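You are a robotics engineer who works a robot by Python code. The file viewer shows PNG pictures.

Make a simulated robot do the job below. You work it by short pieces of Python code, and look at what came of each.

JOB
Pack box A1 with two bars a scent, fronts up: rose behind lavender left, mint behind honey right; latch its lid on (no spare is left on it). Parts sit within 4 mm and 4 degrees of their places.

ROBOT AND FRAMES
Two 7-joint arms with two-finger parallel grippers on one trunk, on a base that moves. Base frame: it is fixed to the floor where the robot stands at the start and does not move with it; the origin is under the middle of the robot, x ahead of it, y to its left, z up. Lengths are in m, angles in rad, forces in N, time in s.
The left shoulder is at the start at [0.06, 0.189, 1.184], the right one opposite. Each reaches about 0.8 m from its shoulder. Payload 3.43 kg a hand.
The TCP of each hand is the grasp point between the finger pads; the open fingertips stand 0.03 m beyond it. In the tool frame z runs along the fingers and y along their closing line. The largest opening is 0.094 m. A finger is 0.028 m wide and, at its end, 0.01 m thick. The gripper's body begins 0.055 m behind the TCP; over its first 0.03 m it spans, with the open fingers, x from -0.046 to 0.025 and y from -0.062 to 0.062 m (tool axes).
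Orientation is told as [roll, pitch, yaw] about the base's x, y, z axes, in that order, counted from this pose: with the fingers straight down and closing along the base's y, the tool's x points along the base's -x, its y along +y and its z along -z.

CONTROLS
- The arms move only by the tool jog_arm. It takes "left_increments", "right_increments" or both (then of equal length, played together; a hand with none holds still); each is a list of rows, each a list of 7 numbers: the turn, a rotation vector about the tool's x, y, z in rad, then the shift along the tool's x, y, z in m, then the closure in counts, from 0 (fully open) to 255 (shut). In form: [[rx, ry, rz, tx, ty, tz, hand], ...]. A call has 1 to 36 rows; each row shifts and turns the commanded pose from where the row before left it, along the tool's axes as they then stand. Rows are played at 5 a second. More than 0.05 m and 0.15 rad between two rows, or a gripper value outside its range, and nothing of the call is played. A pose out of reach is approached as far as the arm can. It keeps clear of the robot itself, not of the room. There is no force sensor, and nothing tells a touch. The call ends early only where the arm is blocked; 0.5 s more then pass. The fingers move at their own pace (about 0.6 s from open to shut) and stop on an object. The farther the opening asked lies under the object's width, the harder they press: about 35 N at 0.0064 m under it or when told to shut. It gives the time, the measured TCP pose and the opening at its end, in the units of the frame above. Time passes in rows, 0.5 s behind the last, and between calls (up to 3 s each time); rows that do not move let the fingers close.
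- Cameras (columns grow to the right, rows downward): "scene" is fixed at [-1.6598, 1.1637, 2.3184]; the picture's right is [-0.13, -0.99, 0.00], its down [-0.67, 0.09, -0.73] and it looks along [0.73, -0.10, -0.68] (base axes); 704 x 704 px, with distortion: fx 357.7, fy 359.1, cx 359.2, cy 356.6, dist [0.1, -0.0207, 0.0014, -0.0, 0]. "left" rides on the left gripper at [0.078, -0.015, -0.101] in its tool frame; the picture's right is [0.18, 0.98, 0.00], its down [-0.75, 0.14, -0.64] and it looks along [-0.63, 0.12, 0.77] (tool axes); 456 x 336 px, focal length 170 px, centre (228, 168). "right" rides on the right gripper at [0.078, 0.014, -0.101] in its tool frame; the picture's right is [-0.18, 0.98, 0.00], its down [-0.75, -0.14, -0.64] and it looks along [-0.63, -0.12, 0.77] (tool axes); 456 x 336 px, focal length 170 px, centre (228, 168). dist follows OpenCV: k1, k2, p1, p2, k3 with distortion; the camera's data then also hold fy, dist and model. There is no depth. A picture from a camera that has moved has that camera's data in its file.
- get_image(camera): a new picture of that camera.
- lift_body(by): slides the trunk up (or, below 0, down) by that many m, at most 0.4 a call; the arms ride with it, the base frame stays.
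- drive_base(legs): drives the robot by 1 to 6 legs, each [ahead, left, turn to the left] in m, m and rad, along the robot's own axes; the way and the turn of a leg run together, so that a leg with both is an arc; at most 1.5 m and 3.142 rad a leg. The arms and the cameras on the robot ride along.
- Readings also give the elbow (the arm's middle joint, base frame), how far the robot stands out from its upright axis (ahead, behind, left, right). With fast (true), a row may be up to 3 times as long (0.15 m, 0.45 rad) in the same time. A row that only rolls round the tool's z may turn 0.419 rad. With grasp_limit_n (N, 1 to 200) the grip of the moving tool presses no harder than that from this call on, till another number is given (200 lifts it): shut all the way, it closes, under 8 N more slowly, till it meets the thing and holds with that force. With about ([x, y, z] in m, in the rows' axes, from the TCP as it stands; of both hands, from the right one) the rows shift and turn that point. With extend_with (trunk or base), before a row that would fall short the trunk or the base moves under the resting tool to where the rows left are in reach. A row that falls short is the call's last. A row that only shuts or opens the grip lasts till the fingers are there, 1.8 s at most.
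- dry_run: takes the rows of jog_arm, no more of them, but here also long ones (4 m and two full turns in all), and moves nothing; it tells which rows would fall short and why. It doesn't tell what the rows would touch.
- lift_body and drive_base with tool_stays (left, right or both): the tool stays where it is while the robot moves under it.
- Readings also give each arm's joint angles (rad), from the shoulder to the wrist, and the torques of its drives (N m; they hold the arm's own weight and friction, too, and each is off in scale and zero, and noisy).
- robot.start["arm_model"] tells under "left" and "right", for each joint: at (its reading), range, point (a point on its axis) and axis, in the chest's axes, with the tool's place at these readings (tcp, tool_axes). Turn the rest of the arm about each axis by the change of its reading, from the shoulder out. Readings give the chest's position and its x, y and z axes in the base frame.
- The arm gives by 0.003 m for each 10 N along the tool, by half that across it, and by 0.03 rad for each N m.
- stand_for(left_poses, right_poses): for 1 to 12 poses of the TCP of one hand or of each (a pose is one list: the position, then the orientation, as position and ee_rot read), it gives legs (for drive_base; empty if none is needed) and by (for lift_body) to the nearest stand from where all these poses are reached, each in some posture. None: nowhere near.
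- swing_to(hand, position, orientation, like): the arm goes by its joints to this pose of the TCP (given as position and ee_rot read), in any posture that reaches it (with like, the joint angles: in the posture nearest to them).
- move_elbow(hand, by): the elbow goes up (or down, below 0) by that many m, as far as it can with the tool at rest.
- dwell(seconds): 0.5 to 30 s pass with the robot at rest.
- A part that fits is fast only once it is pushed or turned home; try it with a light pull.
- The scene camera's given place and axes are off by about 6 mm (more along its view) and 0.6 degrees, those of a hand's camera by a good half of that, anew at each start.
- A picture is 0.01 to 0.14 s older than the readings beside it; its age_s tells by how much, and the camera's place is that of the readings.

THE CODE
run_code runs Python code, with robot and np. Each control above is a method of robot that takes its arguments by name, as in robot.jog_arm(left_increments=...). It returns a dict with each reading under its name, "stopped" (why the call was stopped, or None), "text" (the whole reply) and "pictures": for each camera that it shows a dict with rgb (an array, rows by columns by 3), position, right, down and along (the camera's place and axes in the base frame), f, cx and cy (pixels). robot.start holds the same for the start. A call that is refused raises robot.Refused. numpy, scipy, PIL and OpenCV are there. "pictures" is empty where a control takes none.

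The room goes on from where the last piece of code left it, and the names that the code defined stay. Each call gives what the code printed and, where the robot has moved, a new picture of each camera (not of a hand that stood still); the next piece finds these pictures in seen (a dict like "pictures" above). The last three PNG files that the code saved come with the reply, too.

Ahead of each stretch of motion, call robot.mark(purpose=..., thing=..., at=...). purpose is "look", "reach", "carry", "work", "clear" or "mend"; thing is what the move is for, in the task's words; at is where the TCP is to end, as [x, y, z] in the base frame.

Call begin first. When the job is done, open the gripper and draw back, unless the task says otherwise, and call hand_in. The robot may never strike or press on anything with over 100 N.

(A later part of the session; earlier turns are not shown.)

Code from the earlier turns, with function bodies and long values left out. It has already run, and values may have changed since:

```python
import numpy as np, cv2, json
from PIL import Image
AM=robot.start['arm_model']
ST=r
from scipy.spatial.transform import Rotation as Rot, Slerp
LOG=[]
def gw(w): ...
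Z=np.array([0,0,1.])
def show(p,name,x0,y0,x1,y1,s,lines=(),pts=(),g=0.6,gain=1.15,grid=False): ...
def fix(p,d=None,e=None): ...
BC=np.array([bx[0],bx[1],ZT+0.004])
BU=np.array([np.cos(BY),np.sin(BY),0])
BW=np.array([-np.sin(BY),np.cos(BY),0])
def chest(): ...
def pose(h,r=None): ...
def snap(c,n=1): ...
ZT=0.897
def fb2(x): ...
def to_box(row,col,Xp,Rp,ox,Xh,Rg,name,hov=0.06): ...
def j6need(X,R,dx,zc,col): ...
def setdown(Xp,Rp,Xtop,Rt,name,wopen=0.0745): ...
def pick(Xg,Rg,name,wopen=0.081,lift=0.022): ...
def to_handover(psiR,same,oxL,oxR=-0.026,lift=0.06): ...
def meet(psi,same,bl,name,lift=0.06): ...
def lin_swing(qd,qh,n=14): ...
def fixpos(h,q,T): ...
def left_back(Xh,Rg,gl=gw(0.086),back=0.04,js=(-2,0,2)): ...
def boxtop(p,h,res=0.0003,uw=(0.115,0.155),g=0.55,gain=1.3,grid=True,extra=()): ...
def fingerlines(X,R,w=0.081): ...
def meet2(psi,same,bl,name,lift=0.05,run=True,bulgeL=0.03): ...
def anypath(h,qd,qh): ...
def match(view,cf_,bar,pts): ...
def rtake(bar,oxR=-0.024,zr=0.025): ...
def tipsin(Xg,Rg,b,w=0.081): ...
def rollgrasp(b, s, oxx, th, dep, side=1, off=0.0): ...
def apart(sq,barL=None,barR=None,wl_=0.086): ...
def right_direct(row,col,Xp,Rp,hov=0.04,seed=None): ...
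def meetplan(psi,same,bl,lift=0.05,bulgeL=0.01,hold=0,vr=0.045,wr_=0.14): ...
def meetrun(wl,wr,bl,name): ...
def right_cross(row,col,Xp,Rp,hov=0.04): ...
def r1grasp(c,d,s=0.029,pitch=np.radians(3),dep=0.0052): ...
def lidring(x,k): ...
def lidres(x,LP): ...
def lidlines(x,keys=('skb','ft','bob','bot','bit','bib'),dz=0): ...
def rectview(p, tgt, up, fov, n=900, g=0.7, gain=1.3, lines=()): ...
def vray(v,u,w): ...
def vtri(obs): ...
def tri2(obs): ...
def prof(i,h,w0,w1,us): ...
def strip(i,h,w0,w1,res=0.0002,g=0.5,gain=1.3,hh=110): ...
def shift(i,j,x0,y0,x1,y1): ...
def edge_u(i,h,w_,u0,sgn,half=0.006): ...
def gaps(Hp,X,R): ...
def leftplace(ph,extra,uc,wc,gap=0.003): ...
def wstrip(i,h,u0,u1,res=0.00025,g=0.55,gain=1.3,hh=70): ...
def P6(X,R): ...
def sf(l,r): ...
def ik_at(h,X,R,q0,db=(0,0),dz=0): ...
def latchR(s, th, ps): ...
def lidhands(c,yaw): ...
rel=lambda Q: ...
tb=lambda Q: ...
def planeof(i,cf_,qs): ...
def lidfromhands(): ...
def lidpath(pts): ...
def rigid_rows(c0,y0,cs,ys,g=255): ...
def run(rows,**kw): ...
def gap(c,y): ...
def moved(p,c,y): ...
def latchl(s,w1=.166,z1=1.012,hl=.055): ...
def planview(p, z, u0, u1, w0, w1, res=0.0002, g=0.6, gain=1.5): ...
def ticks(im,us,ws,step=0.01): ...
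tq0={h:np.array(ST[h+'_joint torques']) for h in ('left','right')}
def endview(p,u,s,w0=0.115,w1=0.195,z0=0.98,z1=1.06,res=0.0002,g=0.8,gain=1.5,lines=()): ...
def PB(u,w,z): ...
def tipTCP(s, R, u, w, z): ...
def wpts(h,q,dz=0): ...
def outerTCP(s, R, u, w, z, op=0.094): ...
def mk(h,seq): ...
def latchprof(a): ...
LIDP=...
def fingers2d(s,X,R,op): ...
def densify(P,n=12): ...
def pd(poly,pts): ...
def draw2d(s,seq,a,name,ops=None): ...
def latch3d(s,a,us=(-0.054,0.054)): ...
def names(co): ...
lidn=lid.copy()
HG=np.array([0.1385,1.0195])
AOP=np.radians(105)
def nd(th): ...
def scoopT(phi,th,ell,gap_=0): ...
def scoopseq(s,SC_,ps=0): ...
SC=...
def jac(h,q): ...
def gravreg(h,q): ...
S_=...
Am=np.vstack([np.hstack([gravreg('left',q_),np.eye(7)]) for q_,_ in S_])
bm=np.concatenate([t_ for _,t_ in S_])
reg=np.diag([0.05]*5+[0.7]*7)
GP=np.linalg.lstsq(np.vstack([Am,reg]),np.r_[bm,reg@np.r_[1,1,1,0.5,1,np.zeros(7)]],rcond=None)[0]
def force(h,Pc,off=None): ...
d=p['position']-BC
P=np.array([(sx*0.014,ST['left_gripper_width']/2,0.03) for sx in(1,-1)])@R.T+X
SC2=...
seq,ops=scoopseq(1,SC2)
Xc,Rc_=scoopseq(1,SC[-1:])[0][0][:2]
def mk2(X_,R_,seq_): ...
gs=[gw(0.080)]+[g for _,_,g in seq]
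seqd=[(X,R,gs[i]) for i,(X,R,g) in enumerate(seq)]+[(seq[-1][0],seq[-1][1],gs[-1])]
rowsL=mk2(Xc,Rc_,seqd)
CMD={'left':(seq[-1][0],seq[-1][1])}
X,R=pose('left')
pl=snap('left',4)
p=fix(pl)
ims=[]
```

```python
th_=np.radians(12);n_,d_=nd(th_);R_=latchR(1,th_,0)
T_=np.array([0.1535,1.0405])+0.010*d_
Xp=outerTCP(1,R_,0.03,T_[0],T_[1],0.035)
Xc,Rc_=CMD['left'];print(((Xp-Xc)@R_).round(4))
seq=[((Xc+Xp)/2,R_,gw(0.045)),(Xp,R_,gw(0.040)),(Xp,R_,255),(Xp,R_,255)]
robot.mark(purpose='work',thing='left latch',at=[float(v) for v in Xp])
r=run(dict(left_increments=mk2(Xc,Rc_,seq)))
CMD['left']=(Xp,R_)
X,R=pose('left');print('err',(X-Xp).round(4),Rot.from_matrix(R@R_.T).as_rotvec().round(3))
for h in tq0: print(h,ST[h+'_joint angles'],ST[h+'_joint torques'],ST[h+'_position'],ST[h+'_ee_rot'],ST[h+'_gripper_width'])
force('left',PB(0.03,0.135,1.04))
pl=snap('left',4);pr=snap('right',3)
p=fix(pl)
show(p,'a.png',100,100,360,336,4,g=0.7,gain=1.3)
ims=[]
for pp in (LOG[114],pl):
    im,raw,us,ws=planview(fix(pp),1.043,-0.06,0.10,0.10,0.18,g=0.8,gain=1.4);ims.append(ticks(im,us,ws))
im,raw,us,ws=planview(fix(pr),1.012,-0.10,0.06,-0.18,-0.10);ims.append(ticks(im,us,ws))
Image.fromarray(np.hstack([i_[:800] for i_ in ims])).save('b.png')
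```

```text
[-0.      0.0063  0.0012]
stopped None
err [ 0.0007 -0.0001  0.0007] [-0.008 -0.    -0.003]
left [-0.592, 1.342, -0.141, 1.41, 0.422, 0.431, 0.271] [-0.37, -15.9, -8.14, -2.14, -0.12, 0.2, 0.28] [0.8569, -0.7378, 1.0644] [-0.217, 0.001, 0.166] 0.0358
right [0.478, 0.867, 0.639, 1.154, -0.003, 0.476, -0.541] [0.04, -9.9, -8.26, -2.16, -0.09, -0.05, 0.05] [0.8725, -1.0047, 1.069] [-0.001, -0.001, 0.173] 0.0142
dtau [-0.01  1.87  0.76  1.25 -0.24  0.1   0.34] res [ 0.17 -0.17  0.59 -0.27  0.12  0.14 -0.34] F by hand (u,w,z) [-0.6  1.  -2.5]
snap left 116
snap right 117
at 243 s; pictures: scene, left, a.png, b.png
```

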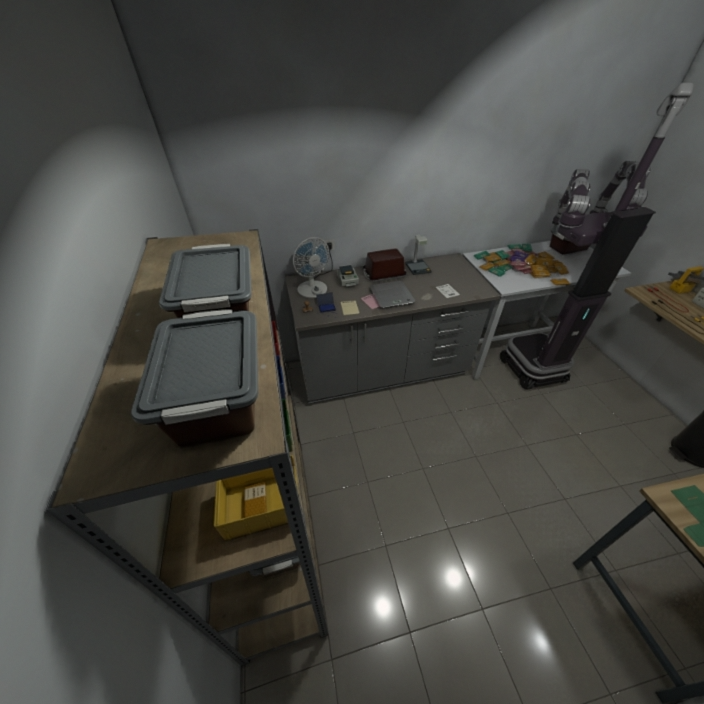

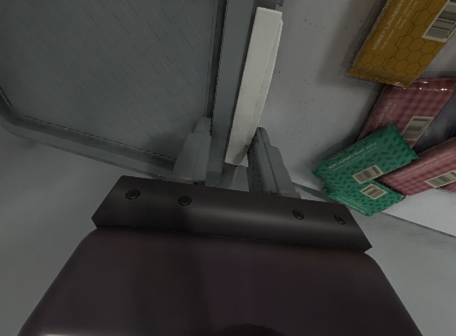

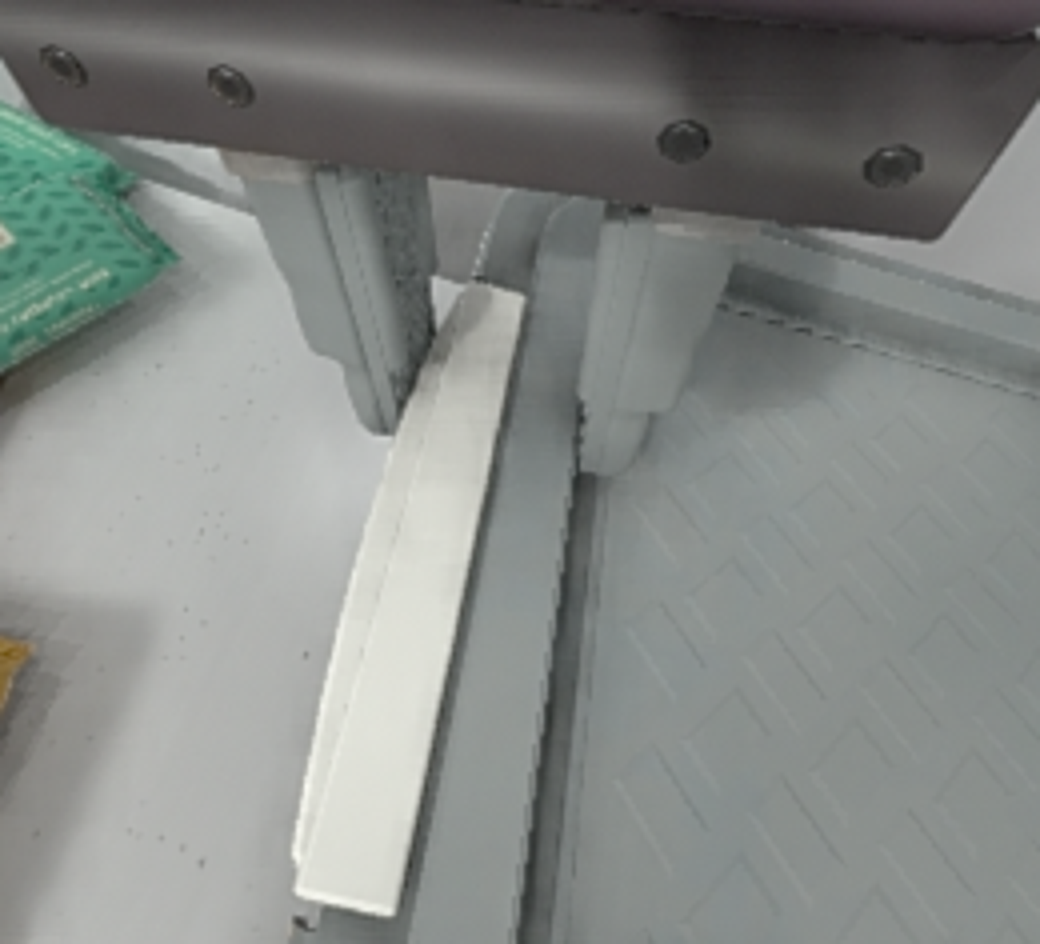

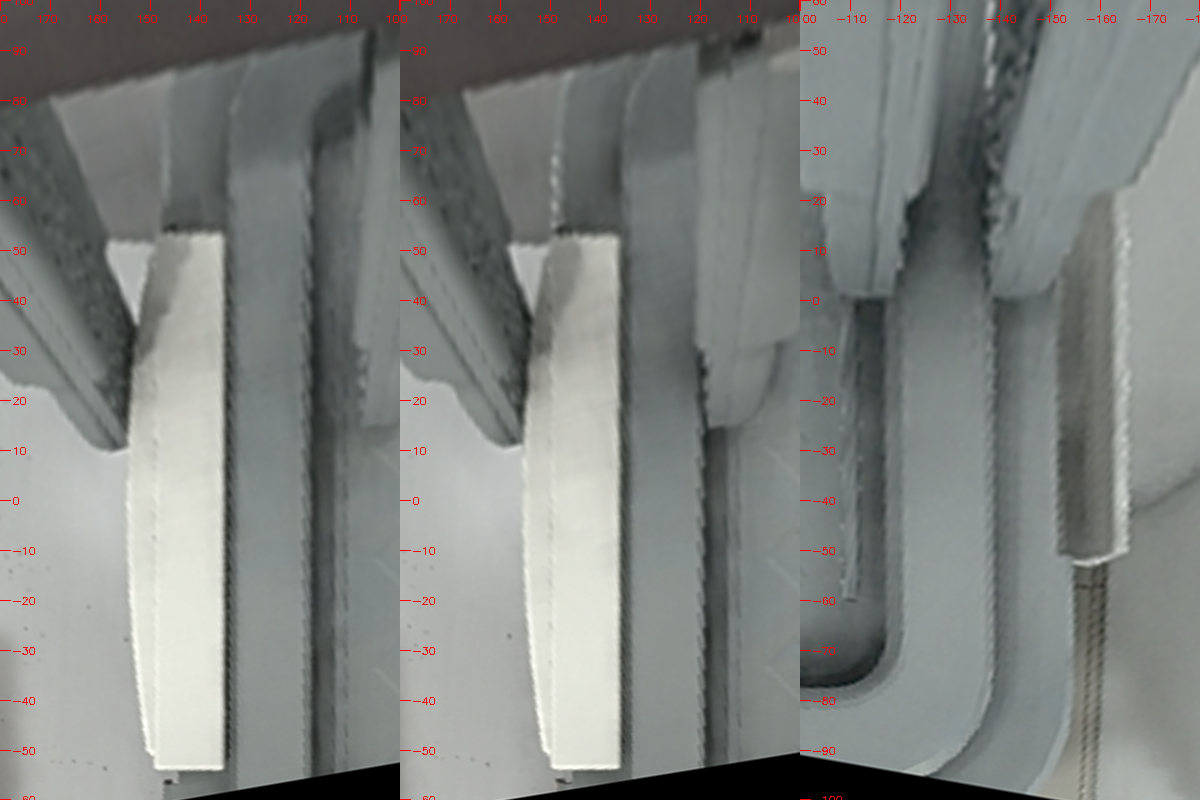

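```python
WO=0.001   # the right end stands 1 mm further out
def tabpt(phi,u_):
    k_=max(0,1-(u_/0.054)**2)
    P_=np.array([0.148+0.0055*k_,1.0412])-HG;a=-(AOP-phi);c_,s_=np.cos(a),np.sin(a)
    v=np.array([c_*P_[0]-s_*P_[1],s_*P_[0]+c_*P_[1]]);return HG+v*(1-0.001/np.linalg.norm(v))+[WO,0]
def padpose(s,phi,th,ps_,u_,ell,gap_,op):
    R_=latchR(s,np.radians(th),np.radians(ps_));n_,d_=nd(np.radians(th));P_=tabpt(np.radians(phi),u_)-gap_*n_
    sy=1 if R_[:,1]@(s*BW-Z*0.3)>0 else -1
    return PB(u_,s*P_[0],P_[1])-R_@np.array([-0.012,sy*op/2,0.03-ell]),R_
qR=np.array(ST['right_joint angles'])
for u_ in (-0.025,-0.035):
  for ps_ in (10,15,20,25,30):
    for th in (34,36,38,40,42):
        o=[]
        for phi,g_ in ((0,0.005),(20,-0.002)):
            X,R=padpose(-1,phi,th,ps_,u_,0.008,g_,0.094);q,e=ik_at('right',X,R,[0.85,1.1,0.6,1.1,1.0,0.85,-1.6]);o.append((q,e,fingers2d(-1,X,R,0.094)))
        if max(a[1] for a in o)<5e-4: print(u_,ps_,th,o[0][0].round(2),o[1][0].round(2),[round(pd(P,densify(LIDP,40)),1) for P in o[0][2]])
```

```text
-0.025 10 34 [ 0.8   1.19  0.46  1.02  0.65  0.94 -1.32] [ 0.79  1.15  0.47  1.04  0.65  0.95 -1.32] [5.4, 25.6]
-0.025 10 36 [ 0.81  1.31  0.21  1.17  0.67  0.96 -1.34] [ 0.8   1.28  0.2   1.2   0.67  0.96 -1.34] [8.2, 25.1]
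-0.025 15 34 [ 0.82  1.15  0.51  1.05  0.77  0.9  -1.44] [ 0.82  1.11  0.52  1.08  0.77  0.9  -1.44] [3.7, 24.6]
-0.025 15 36 [ 0.83  1.18  0.49  1.03  0.76  0.94 -1.42] [ 0.83  1.14  0.5   1.06  0.76  0.95 -1.42] [6.5, 24.1]
-0.025 15 38 [ 0.84  1.31  0.22  1.19  0.77  0.96 -1.44] [ 0.84  1.28  0.21  1.23  0.77  0.96 -1.44] [9.3, 23.6]
-0.025 20 34 [ 0.85  1.12  0.56  1.08  0.89  0.87 -1.57] [ 0.85  1.08  0.57  1.11  0.89  0.87 -1.56] [2.4, 23.7]
-0.025 20 36 [ 0.86  1.15  0.54  1.06  0.88  0.91 -1.54] [ 0.86  1.11  0.55  1.09  0.87  0.91 -1.54] [4.9, 23.1]
-0.025 20 38 [ 0.87  1.18  0.52  1.03  0.86  0.96 -1.52] [ 0.87  1.14  0.53  1.06  0.86  0.96 -1.52] [7.8, 22.5]
-0.025 20 40 [ 0.88  1.38  0.11  1.3   0.88  0.96 -1.56] [ 0.88  1.35  0.09  1.34  0.88  0.96 -1.56] [10.5, 21.9]
-0.025 25 34 [ 0.88  1.09  0.62  1.09  1.02  0.85 -1.7 ] [ 0.88  1.06  0.63  1.12  1.02  0.85 -1.69] [0.6, 22.9]
-0.025 25 36 [ 0.89  1.12  0.6   1.07  1.    0.89 -1.67] [ 0.89  1.08  0.61  1.1   0.99  0.9  -1.66] [3.7, 22.2]
-0.025 25 38 [ 0.9   1.15  0.57  1.05  0.98  0.94 -1.64] [ 0.9   1.11  0.58  1.08  0.97  0.94 -1.63] [6.3, 21.6]
-0.025 25 40 [ 0.91  1.24  0.4   1.16  0.98  0.96 -1.64] [ 0.9   1.21  0.39  1.19  0.98  0.96 -1.64] [9.2, 21.0]
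-0.025 30 34 [ 0.9   1.07  0.68  1.09  1.14  0.86 -1.83] [ 0.9   1.03  0.69  1.12  1.14  0.86 -1.82] [0.1, 22.0]
-0.025 30 36 [ 0.91  1.1   0.66  1.08  1.12  0.89 -1.79] [ 0.91  1.06  0.67  1.11  1.11  0.89 -1.79] [2.1, 21.4]
-0.025 30 38 [ 0.92  1.13  0.63  1.06  1.09  0.93 -1.75] [ 0.92  1.09  0.64  1.09  1.09  0.93 -1.75] [5.1, 20.7]
-0.025 30 40 [ 0.93  1.19  0.52  1.12  1.08  0.96 -1.74] [ 0.93  1.16  0.52  1.15  1.08  0.96 -1.74] [7.8, 20.0]
-0.025 30 42 [ 0.94  1.49 -0.08  1.49  1.11  0.96 -1.79] [ 0.94  1.46 -0.1   1.54  1.11  0.96 -1.79] [10.7, 19.3]
-0.035 10 34 [ 0.81  1.16  0.48  1.04  0.65  0.93 -1.34] [ 0.81  1.12  0.49  1.07  0.65  0.93 -1.34] [6.5, 25.3]
-0.035 10 36 [ 0.82  1.25  0.33  1.12  0.66  0.96 -1.35] [ 0.82  1.21  0.33  1.15  0.66  0.96 -1.35] [9.3, 25.3]
-0.035 15 34 [ 0.84  1.13  0.53  1.08  0.77  0.89 -1.46] [ 0.84  1.09  0.54  1.11  0.77  0.89 -1.46] [4.7, 24.7]
-0.035 15 36 [ 0.85  1.16  0.51  1.05  0.76  0.94 -1.45] [ 0.85  1.12  0.52  1.08  0.76  0.94 -1.44] [7.6, 24.2]
-0.035 15 38 [ 0.86  1.25  0.33  1.15  0.76  0.96 -1.46] [ 0.86  1.22  0.33  1.19  0.76  0.96 -1.46] [10.4, 23.7]
-0.035 20 34 [ 0.87  1.1   0.58  1.1   0.89  0.86 -1.59] [ 0.87  1.06  0.59  1.13  0.89  0.86 -1.59] [3.4, 23.8]
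-0.035 20 36 [ 0.88  1.13  0.56  1.08  0.87  0.9  -1.57] [ 0.88  1.09  0.57  1.11  0.87  0.91 -1.56] [6.0, 23.3]
-0.035 20 38 [ 0.89  1.16  0.54  1.06  0.86  0.95 -1.54] [ 0.89  1.12  0.55  1.09  0.86  0.95 -1.54] [8.9, 22.7]
-0.035 20 40 [ 0.9   1.31  0.22  1.25  0.87  0.96 -1.57] [ 0.9   1.28  0.22  1.29  0.87  0.96 -1.57] [11.6, 22.1]
-0.035 25 34 [ 0.9   1.07  0.64  1.11  1.01  0.85 -1.72] [ 0.9   1.04  0.65  1.14  1.01  0.85 -1.72] [1.7, 23.0]
-0.035 25 36 [ 0.91  1.1   0.62  1.09  0.99  0.89 -1.69] [ 0.91  1.06  0.62  1.13  0.99  0.89 -1.69] [4.7, 22.3]
-0.035 25 38 [ 0.92  1.13  0.59  1.08  0.97  0.93 -1.66] [ 0.92  1.09  0.6   1.11  0.97  0.93 -1.66] [7.4, 21.7]
-0.035 25 40 [ 0.92  1.21  0.46  1.14  0.97  0.96 -1.66] [ 0.92  1.17  0.46  1.18  0.97  0.96 -1.65] [10.3, 21.1]
-0.035 30 34 [ 0.93  1.06  0.7   1.11  1.14  0.85 -1.85] [ 0.92  1.01  0.71  1.14  1.14  0.86 -1.85] [0.5, 22.2]
-0.035 30 36 [ 0.93  1.08  0.67  1.1   1.11  0.89 -1.81] [ 0.93  1.04  0.68  1.13  1.11  0.89 -1.81] [3.2, 21.5]
-0.035 30 38 [ 0.94  1.11  0.65  1.08  1.09  0.93 -1.78] [ 0.94  1.07  0.66  1.11  1.08  0.93 -1.77] [6.1, 20.8]
-0.035 30 40 [ 0.95  1.17  0.56  1.12  1.07  0.96 -1.76] [ 0.95  1.13  0.57  1.15  1.07  0.96 -1.76] [8.9, 20.2]
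-0.035 30 42 [ 0.96  1.42  0.03  1.45  1.1   0.96 -1.81] [ 0.96  1.39  0.03  1.49  1.1   0.96 -1.81] [11.7, 19.5]
at 243 s; pictures: none, as the robot has not moved
```

```python
Xr0,Rr0=pose('right');Xrc=Xr0-0.0035*Z
print((Xr0-BC)@BU,(Xr0-BC)@BW)
seq=[(Xrc+0.002*Z,Rr0,255),(Xrc+0.0035*Z,Rr0,255),(Xrc+0.008*Z,Rr0,0)]
for th,ps_,u_,w_,z_ in ((5,3,-0.002,0.175,1.044),(12,7,-0.008,0.177,1.036),(19,11,-0.015,0.178,1.025),(25.5,14.5,-0.022,0.176,1.014),(31,17.5,-0.029,0.170,1.004),(35,19.3,-0.035,0.163,0.997)):
    R=latchR(-1,np.radians(th),np.radians(ps_));seq.append((outerTCP(-1,R,u_,w_,z_),R,0))
UC=-0.028
seq.append((*padpose(-1,0,37,20,UC,0.009,0.005,0.094),0))
q=qR
for X,R,g in seq[2:]:
    F=fingers2d(-1,X,R,0.094);q,e=ik_at('right',X,R,q)
    print(round(min(pd(P,densify(latchprof(AOP)+[WO,0])) for P in F),1),round(min(pd(P,densify(LIDP,40)) for P in F),1),q.round(2),round(e,4),np.round([(X-BC)@BU,(X-BC)@BW,X[2]],3))
draw2d(-1,seq[2:],AOP,'a.png')
rowsR=mk2(Xrc,Rr0,seq);print(np.round(rowsR,4))
sweep=[(*padpose(-1,phi,th,ps_,UC,ell,g_,0.094),0) for phi,th,ps_,ell,g_ in ((0,37,20,0.009,0.001),(8,37,20,0.009,-0.002),(22,36,20,0.009,-0.002),(38,35,18,0.009,-0.002),(55,33,15,0.009,-0.0015))]
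print(robot.dry_run(right_increments=mk2(Xrc,Rr0,seq+sweep))['text'])
```

```text
0.0012735916983269008 -0.12508851375869126
26.1 7.1 [ 0.48  0.86  0.64  1.15 -0.    0.49 -0.54] 0.0 [ 0.001 -0.125  1.073]
27.7 16.1 [ 0.54  0.84  0.66  1.14  0.21  0.51 -0.78] 0.0 [-0.004 -0.131  1.078]
21.3 18.5 [ 0.63  0.85  0.69  1.09  0.44  0.59 -1.06] 0.0 [-0.012 -0.137  1.075]
15.3 17.7 [ 0.71  0.9   0.71  1.03  0.61  0.69 -1.25] 0.0 [-0.021 -0.143  1.068]
13.8 15.9 [ 0.78  0.96  0.71  0.97  0.71  0.8  -1.36] 0.0 [-0.03  -0.146  1.06 ]
10.0 13.4 [ 0.84  1.02  0.71  0.93  0.78  0.88 -1.44] 0.0 [-0.038 -0.144  1.053]
6.2 11.7 [ 0.87  1.07  0.7   0.91  0.81  0.94 -1.47] 0.0 [-0.045 -0.141  1.047]
3.1 5.9 [ 0.87  1.1   0.7   0.91  0.84  0.96 -1.5 ] 0.0 [-0.046 -0.132  1.039]
[[  0.       0.       0.      -0.      -0.      -0.002  255.    ]
 [  0.       0.       0.      -0.      -0.      -0.0015 255.    ]
 [  0.       0.       0.      -0.      -0.      -0.0045   0.    ]
 [ -0.0894  -0.0506   0.0065   0.0049  -0.0057  -0.0053   0.    ]
 [ -0.1217  -0.0697   0.0107   0.0082  -0.0067   0.002    0.    ]
 [ -0.1207  -0.0697   0.0191   0.0097  -0.0072   0.0042   0.    ]
 [ -0.1107  -0.061    0.025    0.0098  -0.0053   0.0045   0.    ]
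 [ -0.0923  -0.0523   0.0265   0.0102  -0.0018   0.0053   0.    ]
 [ -0.0662  -0.0314   0.022    0.0086   0.0003   0.0043   0.    ]
 [ -0.0329  -0.0122   0.0117   0.0052   0.0025   0.0102   0.    ]]
every row is in reach
at 245 s; pictures: scene, a.png
```

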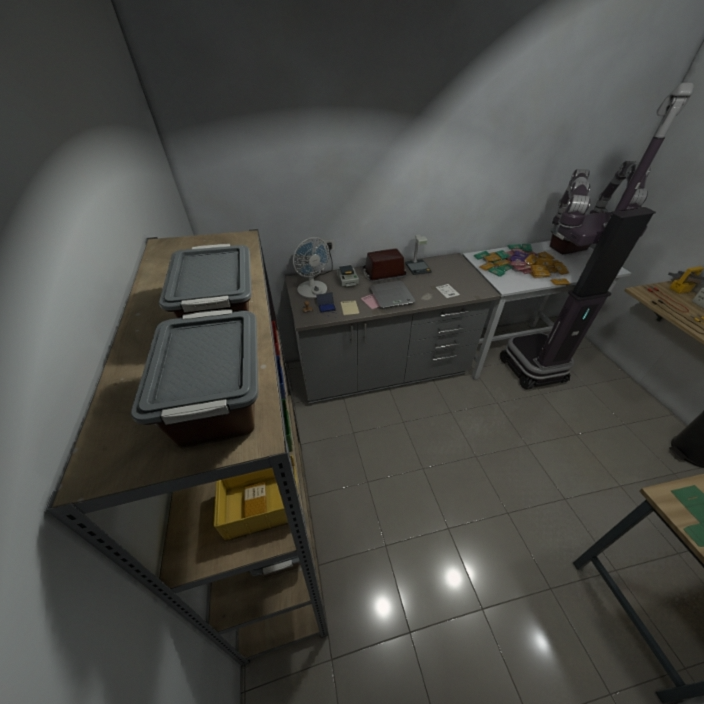

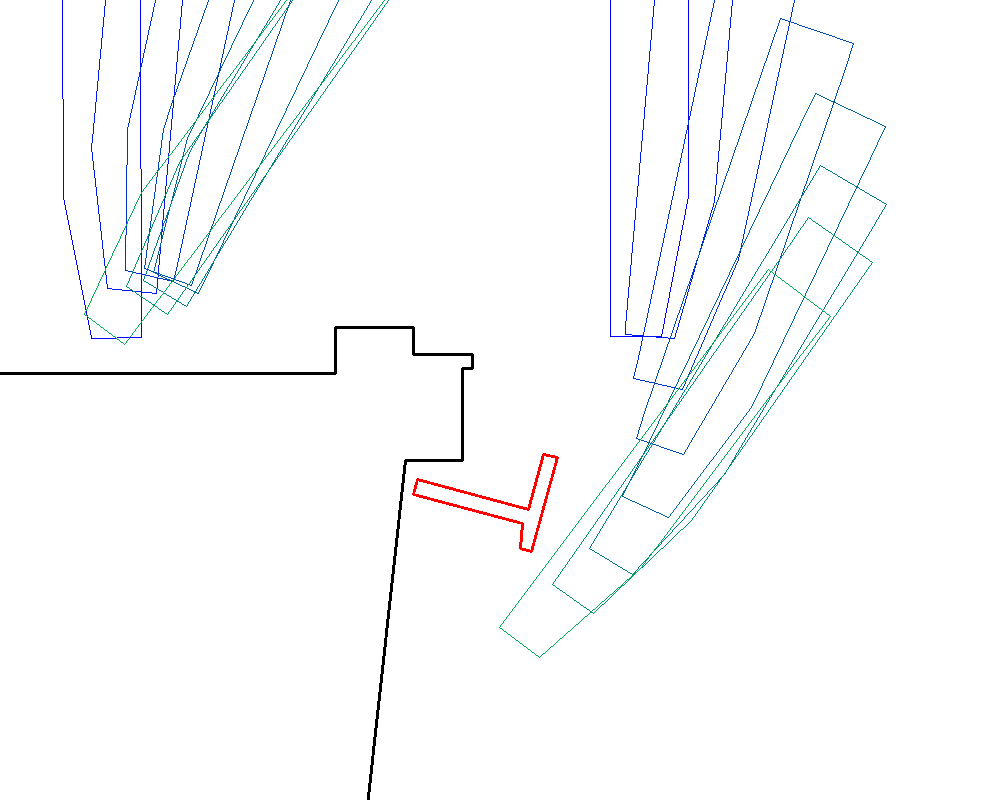

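```python
Xa,Ra,_=seq[-2];Xb,Rb,_=seq[-1]
seq2=seq[:-1]+[(Xa+0.65*(Xb-Xa),Rb,0),seq[-1]]
robot.mark(purpose='reach',thing='right latch',at=[float(v) for v in Xb])
r=run(dict(right_increments=mk2(Xrc,Rr0,seq2)))
CMD['right']=(Xb,Rb)
X,R=pose('right');e_=X-Xb;print('err uwz',np.round([e_@BU,e_@BW,e_[2]],4),Rot.from_matrix(R@Rb.T).as_rotvec().round(3))
for h in tq0: print(h,ST[h+'_joint angles'],ST[h+'_joint torques'],ST[h+'_position'],ST[h+'_ee_rot'],ST[h+'_gripper_width'])
tqR0=np.array(ST['right_joint torques']);qR0=np.array(ST['right_joint angles'])
pr=snap('right',5);pl=snap('left',3)
p=fix(pr)
def padl(X,R,op,sy): return ([X+R@np.array(v) for v in ((0.014,sy*op/2,-0.02),(0.014,sy*op/2,0.03),(-0.014,sy*op/2,0.03),(-0.014,sy*op/2,-0.02))],(0,255,0))
def tabline(s,phi): return ([PB(u_,s*tabpt(np.radians(phi),u_)[0],tabpt(np.radians(phi),u_)[1]) for u_ in np.linspace(-0.054,0.054,19)],(255,0,0))
show(p,'a.png',130,90,330,290,5,g=0.7,gain=1.3)
show(p,'b.png',130,90,330,290,5,g=0.7,gain=1.3,lines=[padl(X,R,0.094,-1),padl(X,R,0.094,1),tabline(-1,0)]+[([PB(u_,-(w_+WO),z_) for w_,z_ in latchprof(AOP)],(255,0,255)) for u_ in (-0.053,0.055)])
```

```text
stopped None
err uwz [-0.0015  0.0005  0.0011] [-0.005  0.004  0.002]
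left [-0.59, 1.34, -0.14, 1.414, 0.431, 0.429, 0.26] [-0.29, -16.62, -8.07, -3.47, 0.3, 0.05, 0.15] [0.8567, -0.7378, 1.0643] [-0.218, 0.002, 0.166] 0.0358
right [0.867, 1.086, 0.688, 0.939, 0.845, 0.948, -1.503] [0.0, -12.21, -10.07, -2.84, 0.2, 0.55, 0.01] [0.8251, -1.0191, 1.0404] [0.671, -0.273, -0.043] 0.0936
snap right 118
snap left 119
at 250 s; pictures: scene, right, a.png, b.png
```

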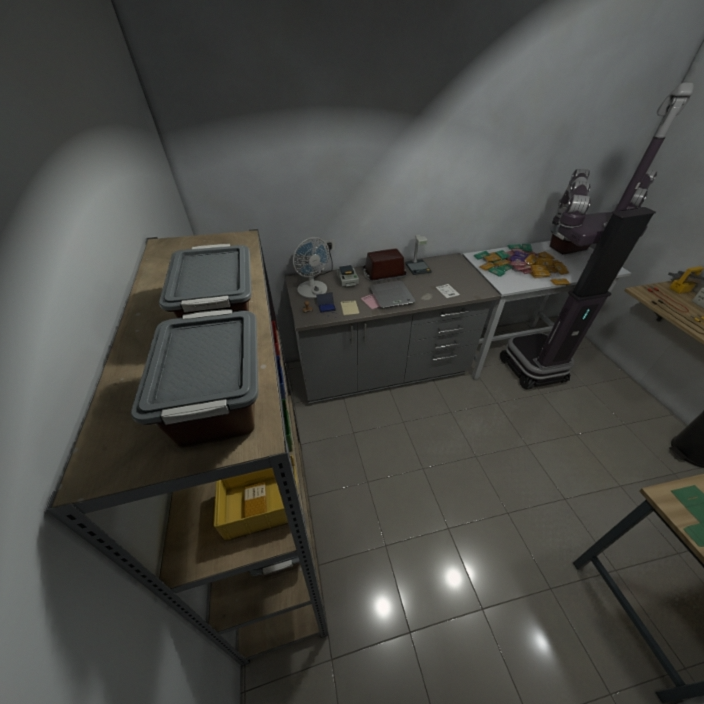

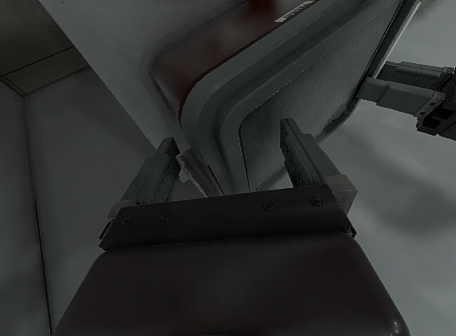

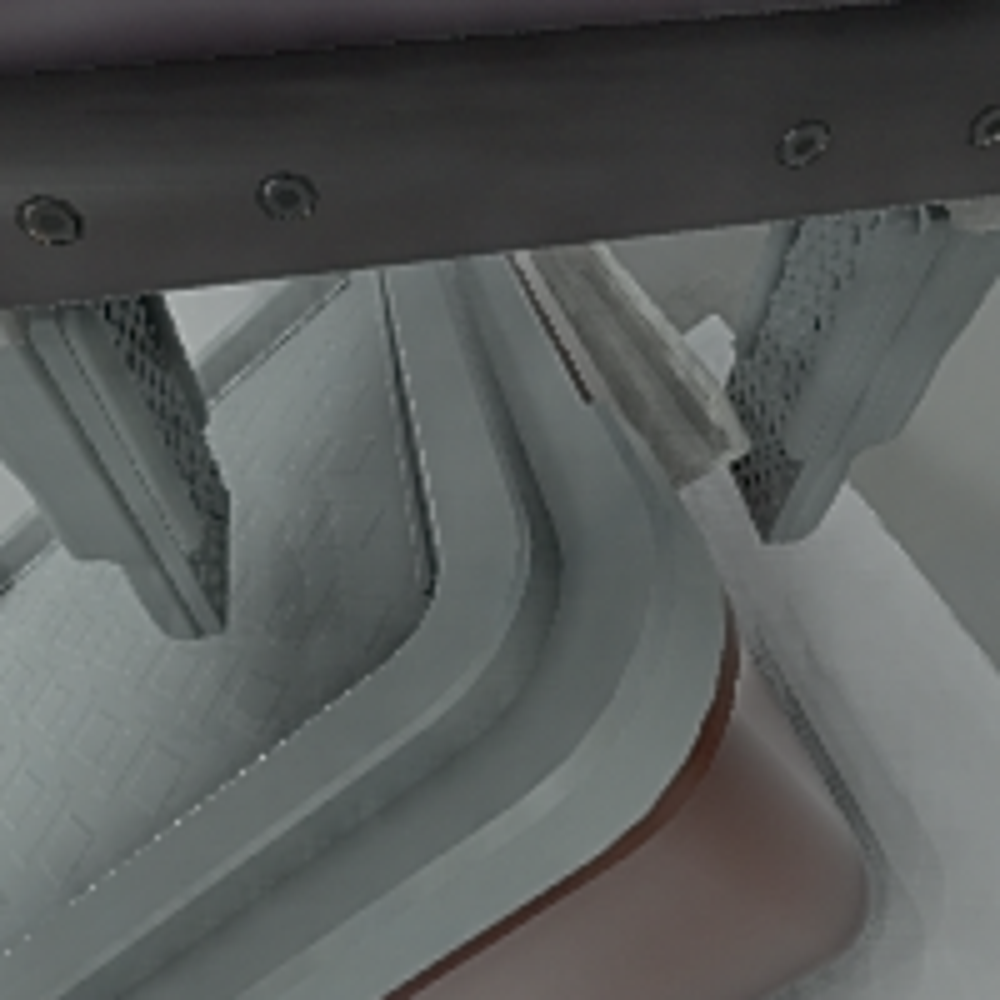

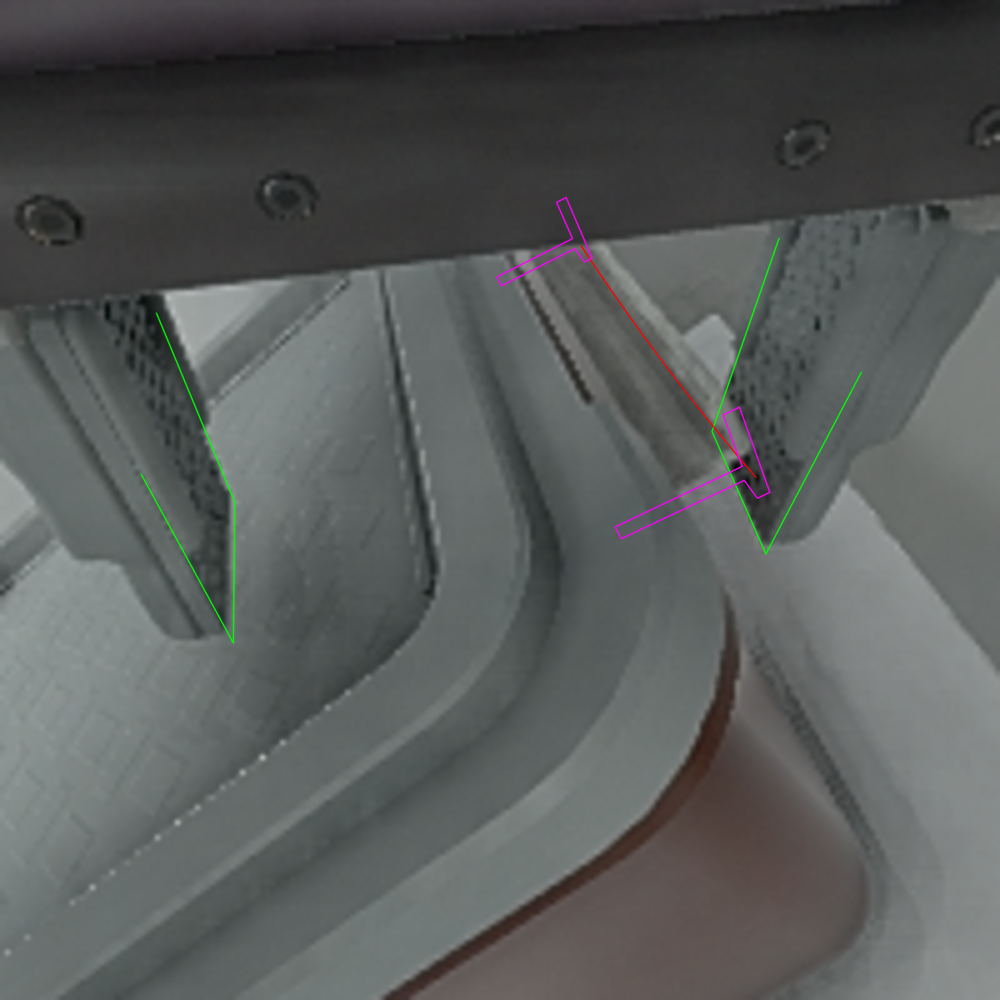

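```python
p=fix(LOG[118]);d=p['position']-BC;print(d@BU,d@BW,p['position'][2])
X,R=pose('right');F=fingers2d(-1,X,R,0.0936)
lines=[(latchprof(AOP)+[WO,0],(255,0,255)),(LIDP,(0,255,0))]+[(np.vstack([P,P[:1]]),(0,128,255)) for P in F]
ims=[endview(p,u_,-1,w0=0.12,w1=0.19,z0=0.97,z1=1.06,res=0.0001,lines=lines,gain=1.8) for u_ in (-0.053,-0.050)]
Image.fromarray(np.hstack(ims)).save('a.png')
show(p,'b.png',130,90,330,336,4,lines=lidlines(lidn,('skb','ft','bot','bit'),1.0248-ZT),g=0.7,gain=1.3)
```

```text
-0.157681511506873 -0.1621881581803682 1.1090779320867472
at 250 s; pictures: a.png, b.png
```

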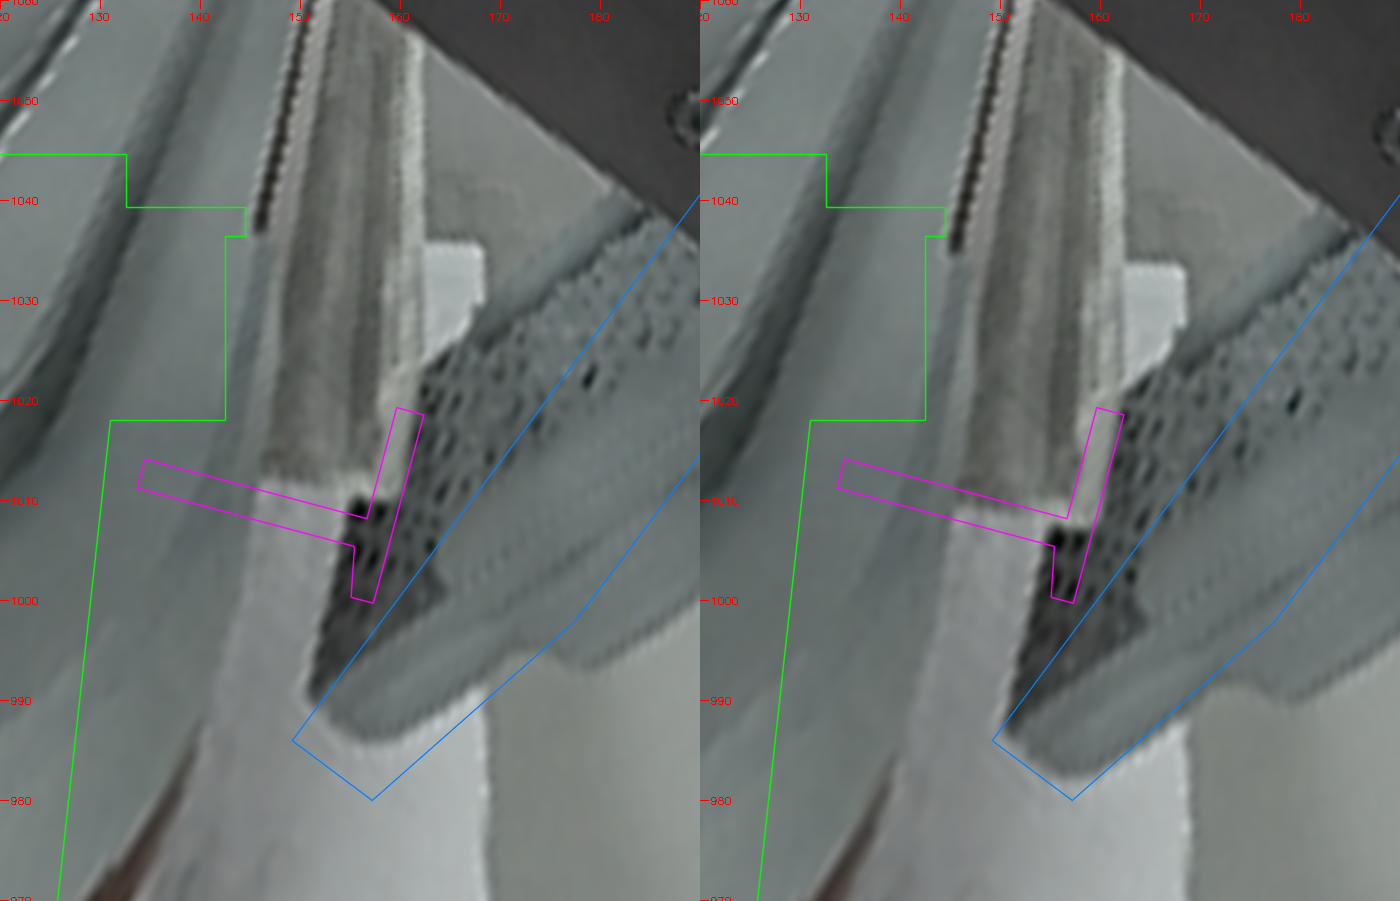

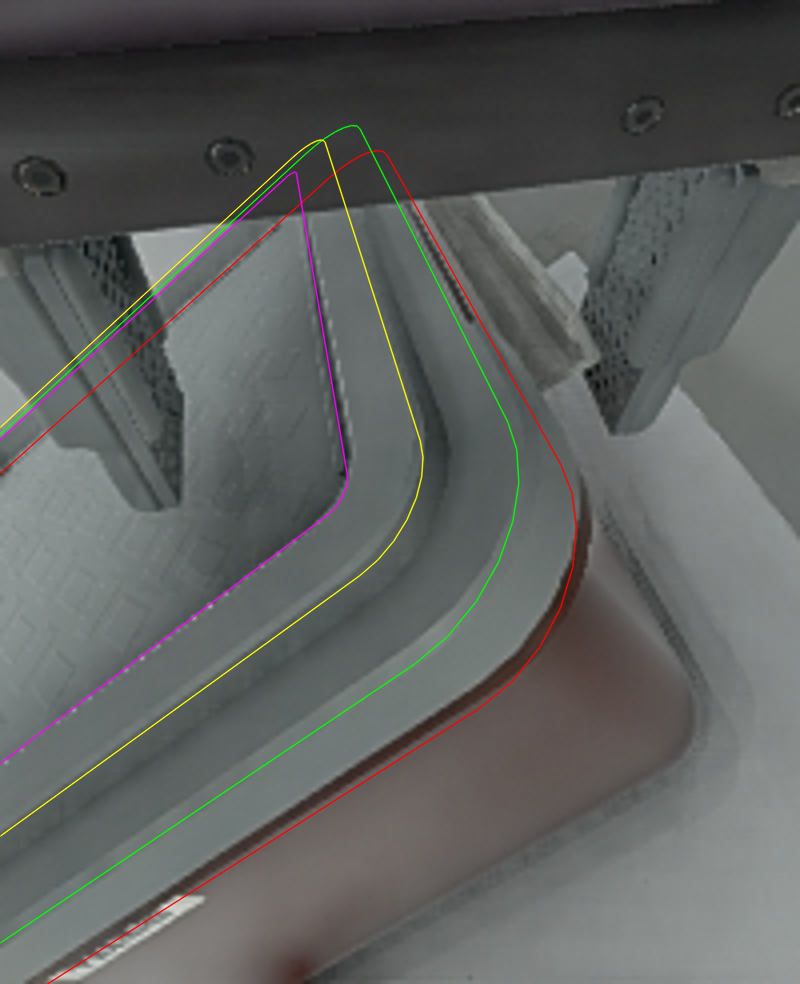

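```python
SR=[(0,37,20,0.009,0.001),(2,37,20,0.009,-0.002),(12,36.5,20,0.009,-0.0025),(26,36,19,0.009,-0.0025),(41,35,17,0.009,-0.002)]
seq=[(*padpose(-1,phi,th,ps_,UC,ell,g_,0.094),0) for phi,th,ps_,ell,g_ in SR]
rowsR=mk2(*CMD['right'],seq);print(np.round(rowsR,4))
t_=robot.dry_run(right_increments=rowsR)['text'];print(t_)
assert 'every row' in t_
robot.mark(purpose='work',thing='right latch',at=[float(v) for v in seq[-1][0]])
r=run(dict(right_increments=rowsR))
CMD['right']=seq[-1][:2]
X,R=pose('right');e_=X-seq[-1][0];print('err uwz',np.round([e_@BU,e_@BW,e_[2]],4),Rot.from_matrix(R@seq[-1][1].T).as_rotvec().round(3))
for h in tq0: print(h,ST[h+'_joint angles'],ST[h+'_joint torques'],ST[h+'_position'],ST[h+'_ee_rot'],ST[h+'_gripper_width'])
offR=tqR0-gravreg('right',qR0)@GP[:5]
force('right',PB(UC,-0.164,1.018),offR)
pr=snap('right',5)
p=fix(pr);F=fingers2d(-1,X,R,0.0936)
lines=[(latchprof(AOP-np.radians(45))+[WO,0],(255,0,255)),(LIDP,(0,255,0))]+[(np.vstack([P,P[:1]]),(0,128,255)) for P in F]
Image.fromarray(endview(p,-0.051,-1,w0=0.12,w1=0.19,z0=0.98,z1=1.06,res=0.0001,lines=lines,gain=1.8)).save('b.png')
show(p,'a.png',130,90,330,290,5,g=0.7,gain=1.3)
```

```text
[[ 0.      0.      0.      0.      0.004   0.      0.    ]
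 [ 0.      0.      0.     -0.0003  0.0029 -0.0008  0.    ]
 [ 0.0082  0.     -0.003  -0.0013  0.0004 -0.0036  0.    ]
 [ 0.0082  0.0175 -0.0029 -0.0022  0.001  -0.0054  0.    ]
 [ 0.0166  0.0349 -0.0054 -0.0024  0.0022 -0.0052  0.    ]]
every row is in reach
stopped None
err uwz [-0.0027 -0.0001  0.0028] [-0.002 -0.004 -0.004]
left [-0.588, 1.34, -0.14, 1.414, 0.433, 0.429, 0.255] [-1.01, -16.11, -8.49, -3.19, 0.46, -0.22, 0.32] [0.8568, -0.7373, 1.0643] [-0.217, 0.002, 0.161] 0.0358
right [0.85, 1.004, 0.691, 0.997, 0.791, 0.929, -1.454] [-0.71, -11.56, -9.46, -2.46, 0.24, 0.99, -0.07] [0.8251, -1.0209, 1.0614] [0.63, -0.246, -0.008] 0.0936
dtau [-0.71  0.54  0.87  0.5   0.05  0.48 -0.08] res [-0.1   0.02 -0.2   0.09 -0.03 -0.04  0.05] F by hand (u,w,z) [ 0.4  2.  -0. ]
snap right 120
at 254 s; pictures: scene, right, b.png, a.png
```

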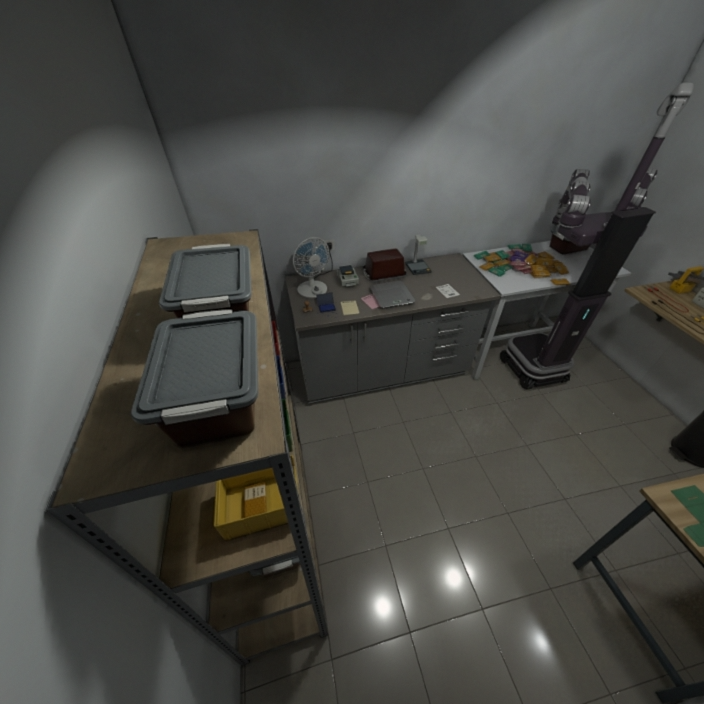

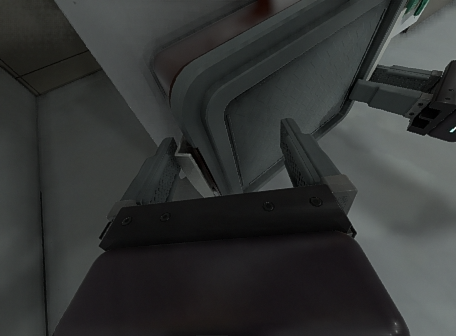

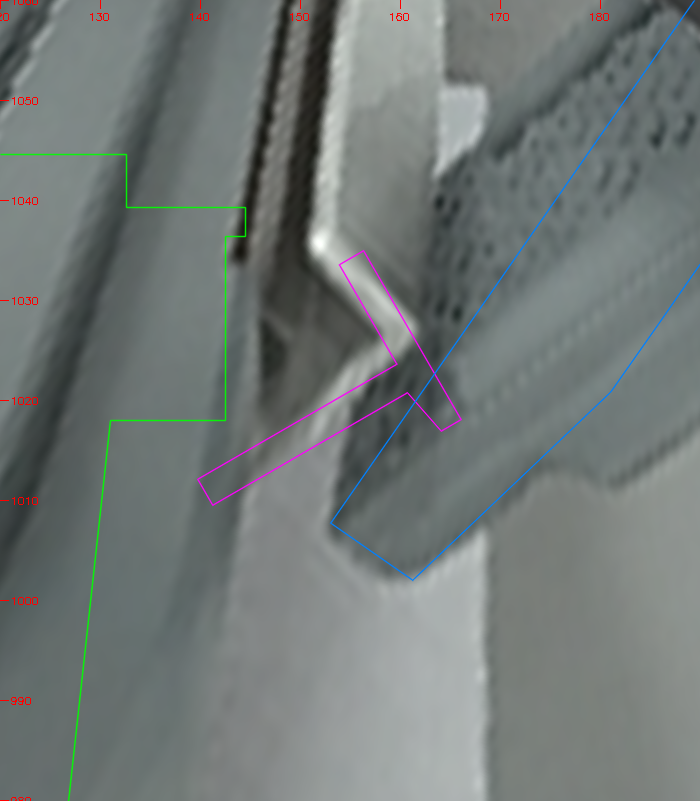

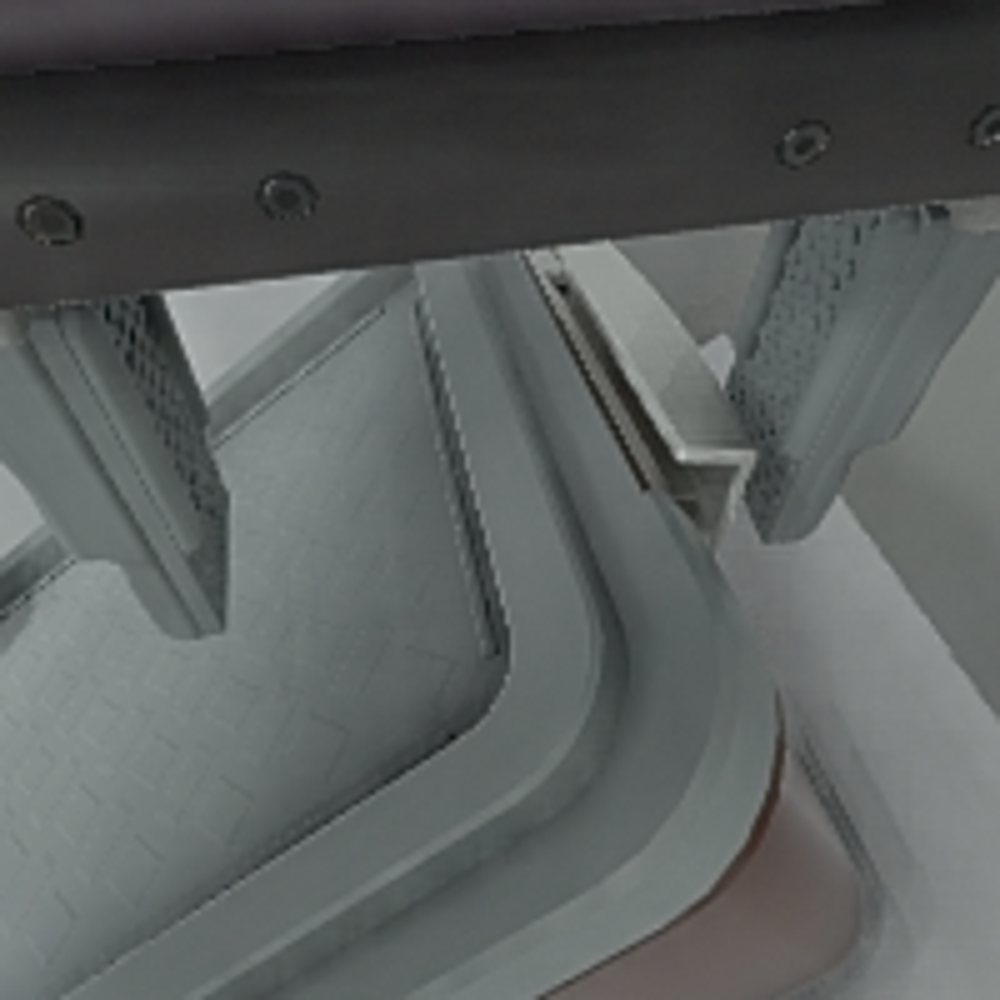

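```python
WO=-0.0005
SR2=[(64,34,14,-0.028,0.0125,-0.001,0.094),(76,31,11,-0.027,0.0125,-0.001,0.086),(87,27,8,-0.025,0.012,-0.001,0.076),(95,22,5,-0.023,0.0115,-0.001,0.066),(101,17,2,-0.021,0.011,-0.001,0.056),(105,12,0,-0.020,0.0105,-0.0005,0.047)]
seq=[]
for phi,th,ps_,u_,ell,g_,op in SR2:
    X,R=padpose(-1,phi,th,ps_,u_,ell,g_,op);F=fingers2d(-1,X,R,op);print(phi,[round(pd(P,densify(LIDP,40)),1) for P in F])
    seq.append((X-0.0012*Z+0.0015*BU,R,gw(op)))
gs=[0]+[g for _,_,g in seq]
seqd=[(X,R,gs[i]) for i,(X,R,g) in enumerate(seq)]+[(seq[-1][0],seq[-1][1],gs[-1])]
seqd[1]=(seqd[1][0],seqd[1][1],0)
rowsR=mk2(*CMD['right'],seqd);print(np.round(rowsR,4))
t_=robot.dry_run(right_increments=rowsR)['text'];print(t_)
assert 'every row' in t_
robot.mark(purpose='work',thing='right latch',at=[float(v) for v in seq[-1][0]])
r=run(dict(right_increments=rowsR))
CMD['right']=seq[-1][:2]
X,R=pose('right');e_=X-seq[-1][0];print('err uwz',np.round([e_@BU,e_@BW,e_[2]],4),Rot.from_matrix(R@seq[-1][1].T).as_rotvec().round(3))
for h in tq0: print(h,ST[h+'_joint angles'],ST[h+'_joint torques'],ST[h+'_position'],ST[h+'_ee_rot'],ST[h+'_gripper_width'])
force('right',PB(-0.02,-0.153,1.04),offR)
op=ST['right_gripper_width']
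for sy in (1,-1):
    P=X+R@np.array([0,sy*op/2,0.03]);print('tip',np.round([(P-BC)@BU,(P-BC)@BW,P[2]],4))
pr=snap('right',5)
p=fix(pr);F=fingers2d(-1,X,R,op)
lines=[(latchprof(0)+[WO,0],(255,0,255)),(LIDP,(0,255,0))]+[(np.vstack([P,P[:1]]),(0,128,255)) for P in F]
im1=endview(p,-0.051,-1,w0=0.10,w1=0.18,z0=0.99,z1=1.07,res=0.0001,lines=lines,gain=1.8)
im,raw,us,ws=planview(p,1.043,-0.11,0.05,-0.18,-0.10,g=0.8,gain=1.6)
Image.fromarray(np.hstack([im1[:800],ticks(im,us,ws)[:800]])).save('b.png')
show(p,'a.png',130,90,330,290,5,g=0.7,gain=1.3)
```

```text
64 [29.2, 9.9]
76 [26.1, 7.4]
87 [21.0, 6.7]
95 [14.7, 6.3]
101 [9.3, 6.1]
105 [4.7, 5.7]
[[  0.0168   0.0524  -0.0047  -0.0038   0.0062  -0.0012   0.    ]
 [  0.0511   0.0523  -0.0113  -0.002    0.0009  -0.0008   0.    ]
 [  0.0689   0.0523  -0.0115  -0.0028   0.0001   0.      22.    ]
 [  0.0867   0.0523  -0.0099  -0.0027  -0.0005   0.001   49.    ]
 [  0.0871   0.0523  -0.0053  -0.0029  -0.0012   0.0008  77.    ]
 [  0.0873   0.0349  -0.0015  -0.0016  -0.0018   0.0007 104.    ]
 [  0.       0.       0.       0.       0.       0.     128.    ]]
every row is in reach
stopped None
err uwz [-0.0018 -0.0022  0.0011] [-0.009 -0.002 -0.009]
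left [-0.586, 1.335, -0.138, 1.422, 0.429, 0.422, 0.265] [-4.94, -17.02, -9.9, -5.29, 1.0, -0.26, 0.04] [0.8561, -0.7352, 1.064] [-0.213, 0.002, 0.17] 0.0359
right [0.613, 0.892, 0.651, 1.121, 0.269, 0.618, -0.895] [-3.6, -12.69, -9.17, -1.1, 0.73, 1.76, -0.17] [0.8411, -1.0193, 1.0643] [0.2, 0.0, 0.16] 0.0479
dtau [-3.6  -0.7   1.64  2.15  0.74  1.62 -0.13] res [ 0.11  0.49 -0.45 -0.18 -0.01  0.25 -0.01] F by hand (u,w,z) [-0.3 10.   6.1]
tip [-0.032  -0.105   1.0397]
tip [-0.0324 -0.152   1.0301]
snap right 121
at 259 s; pictures: scene, right, b.png, a.png
```

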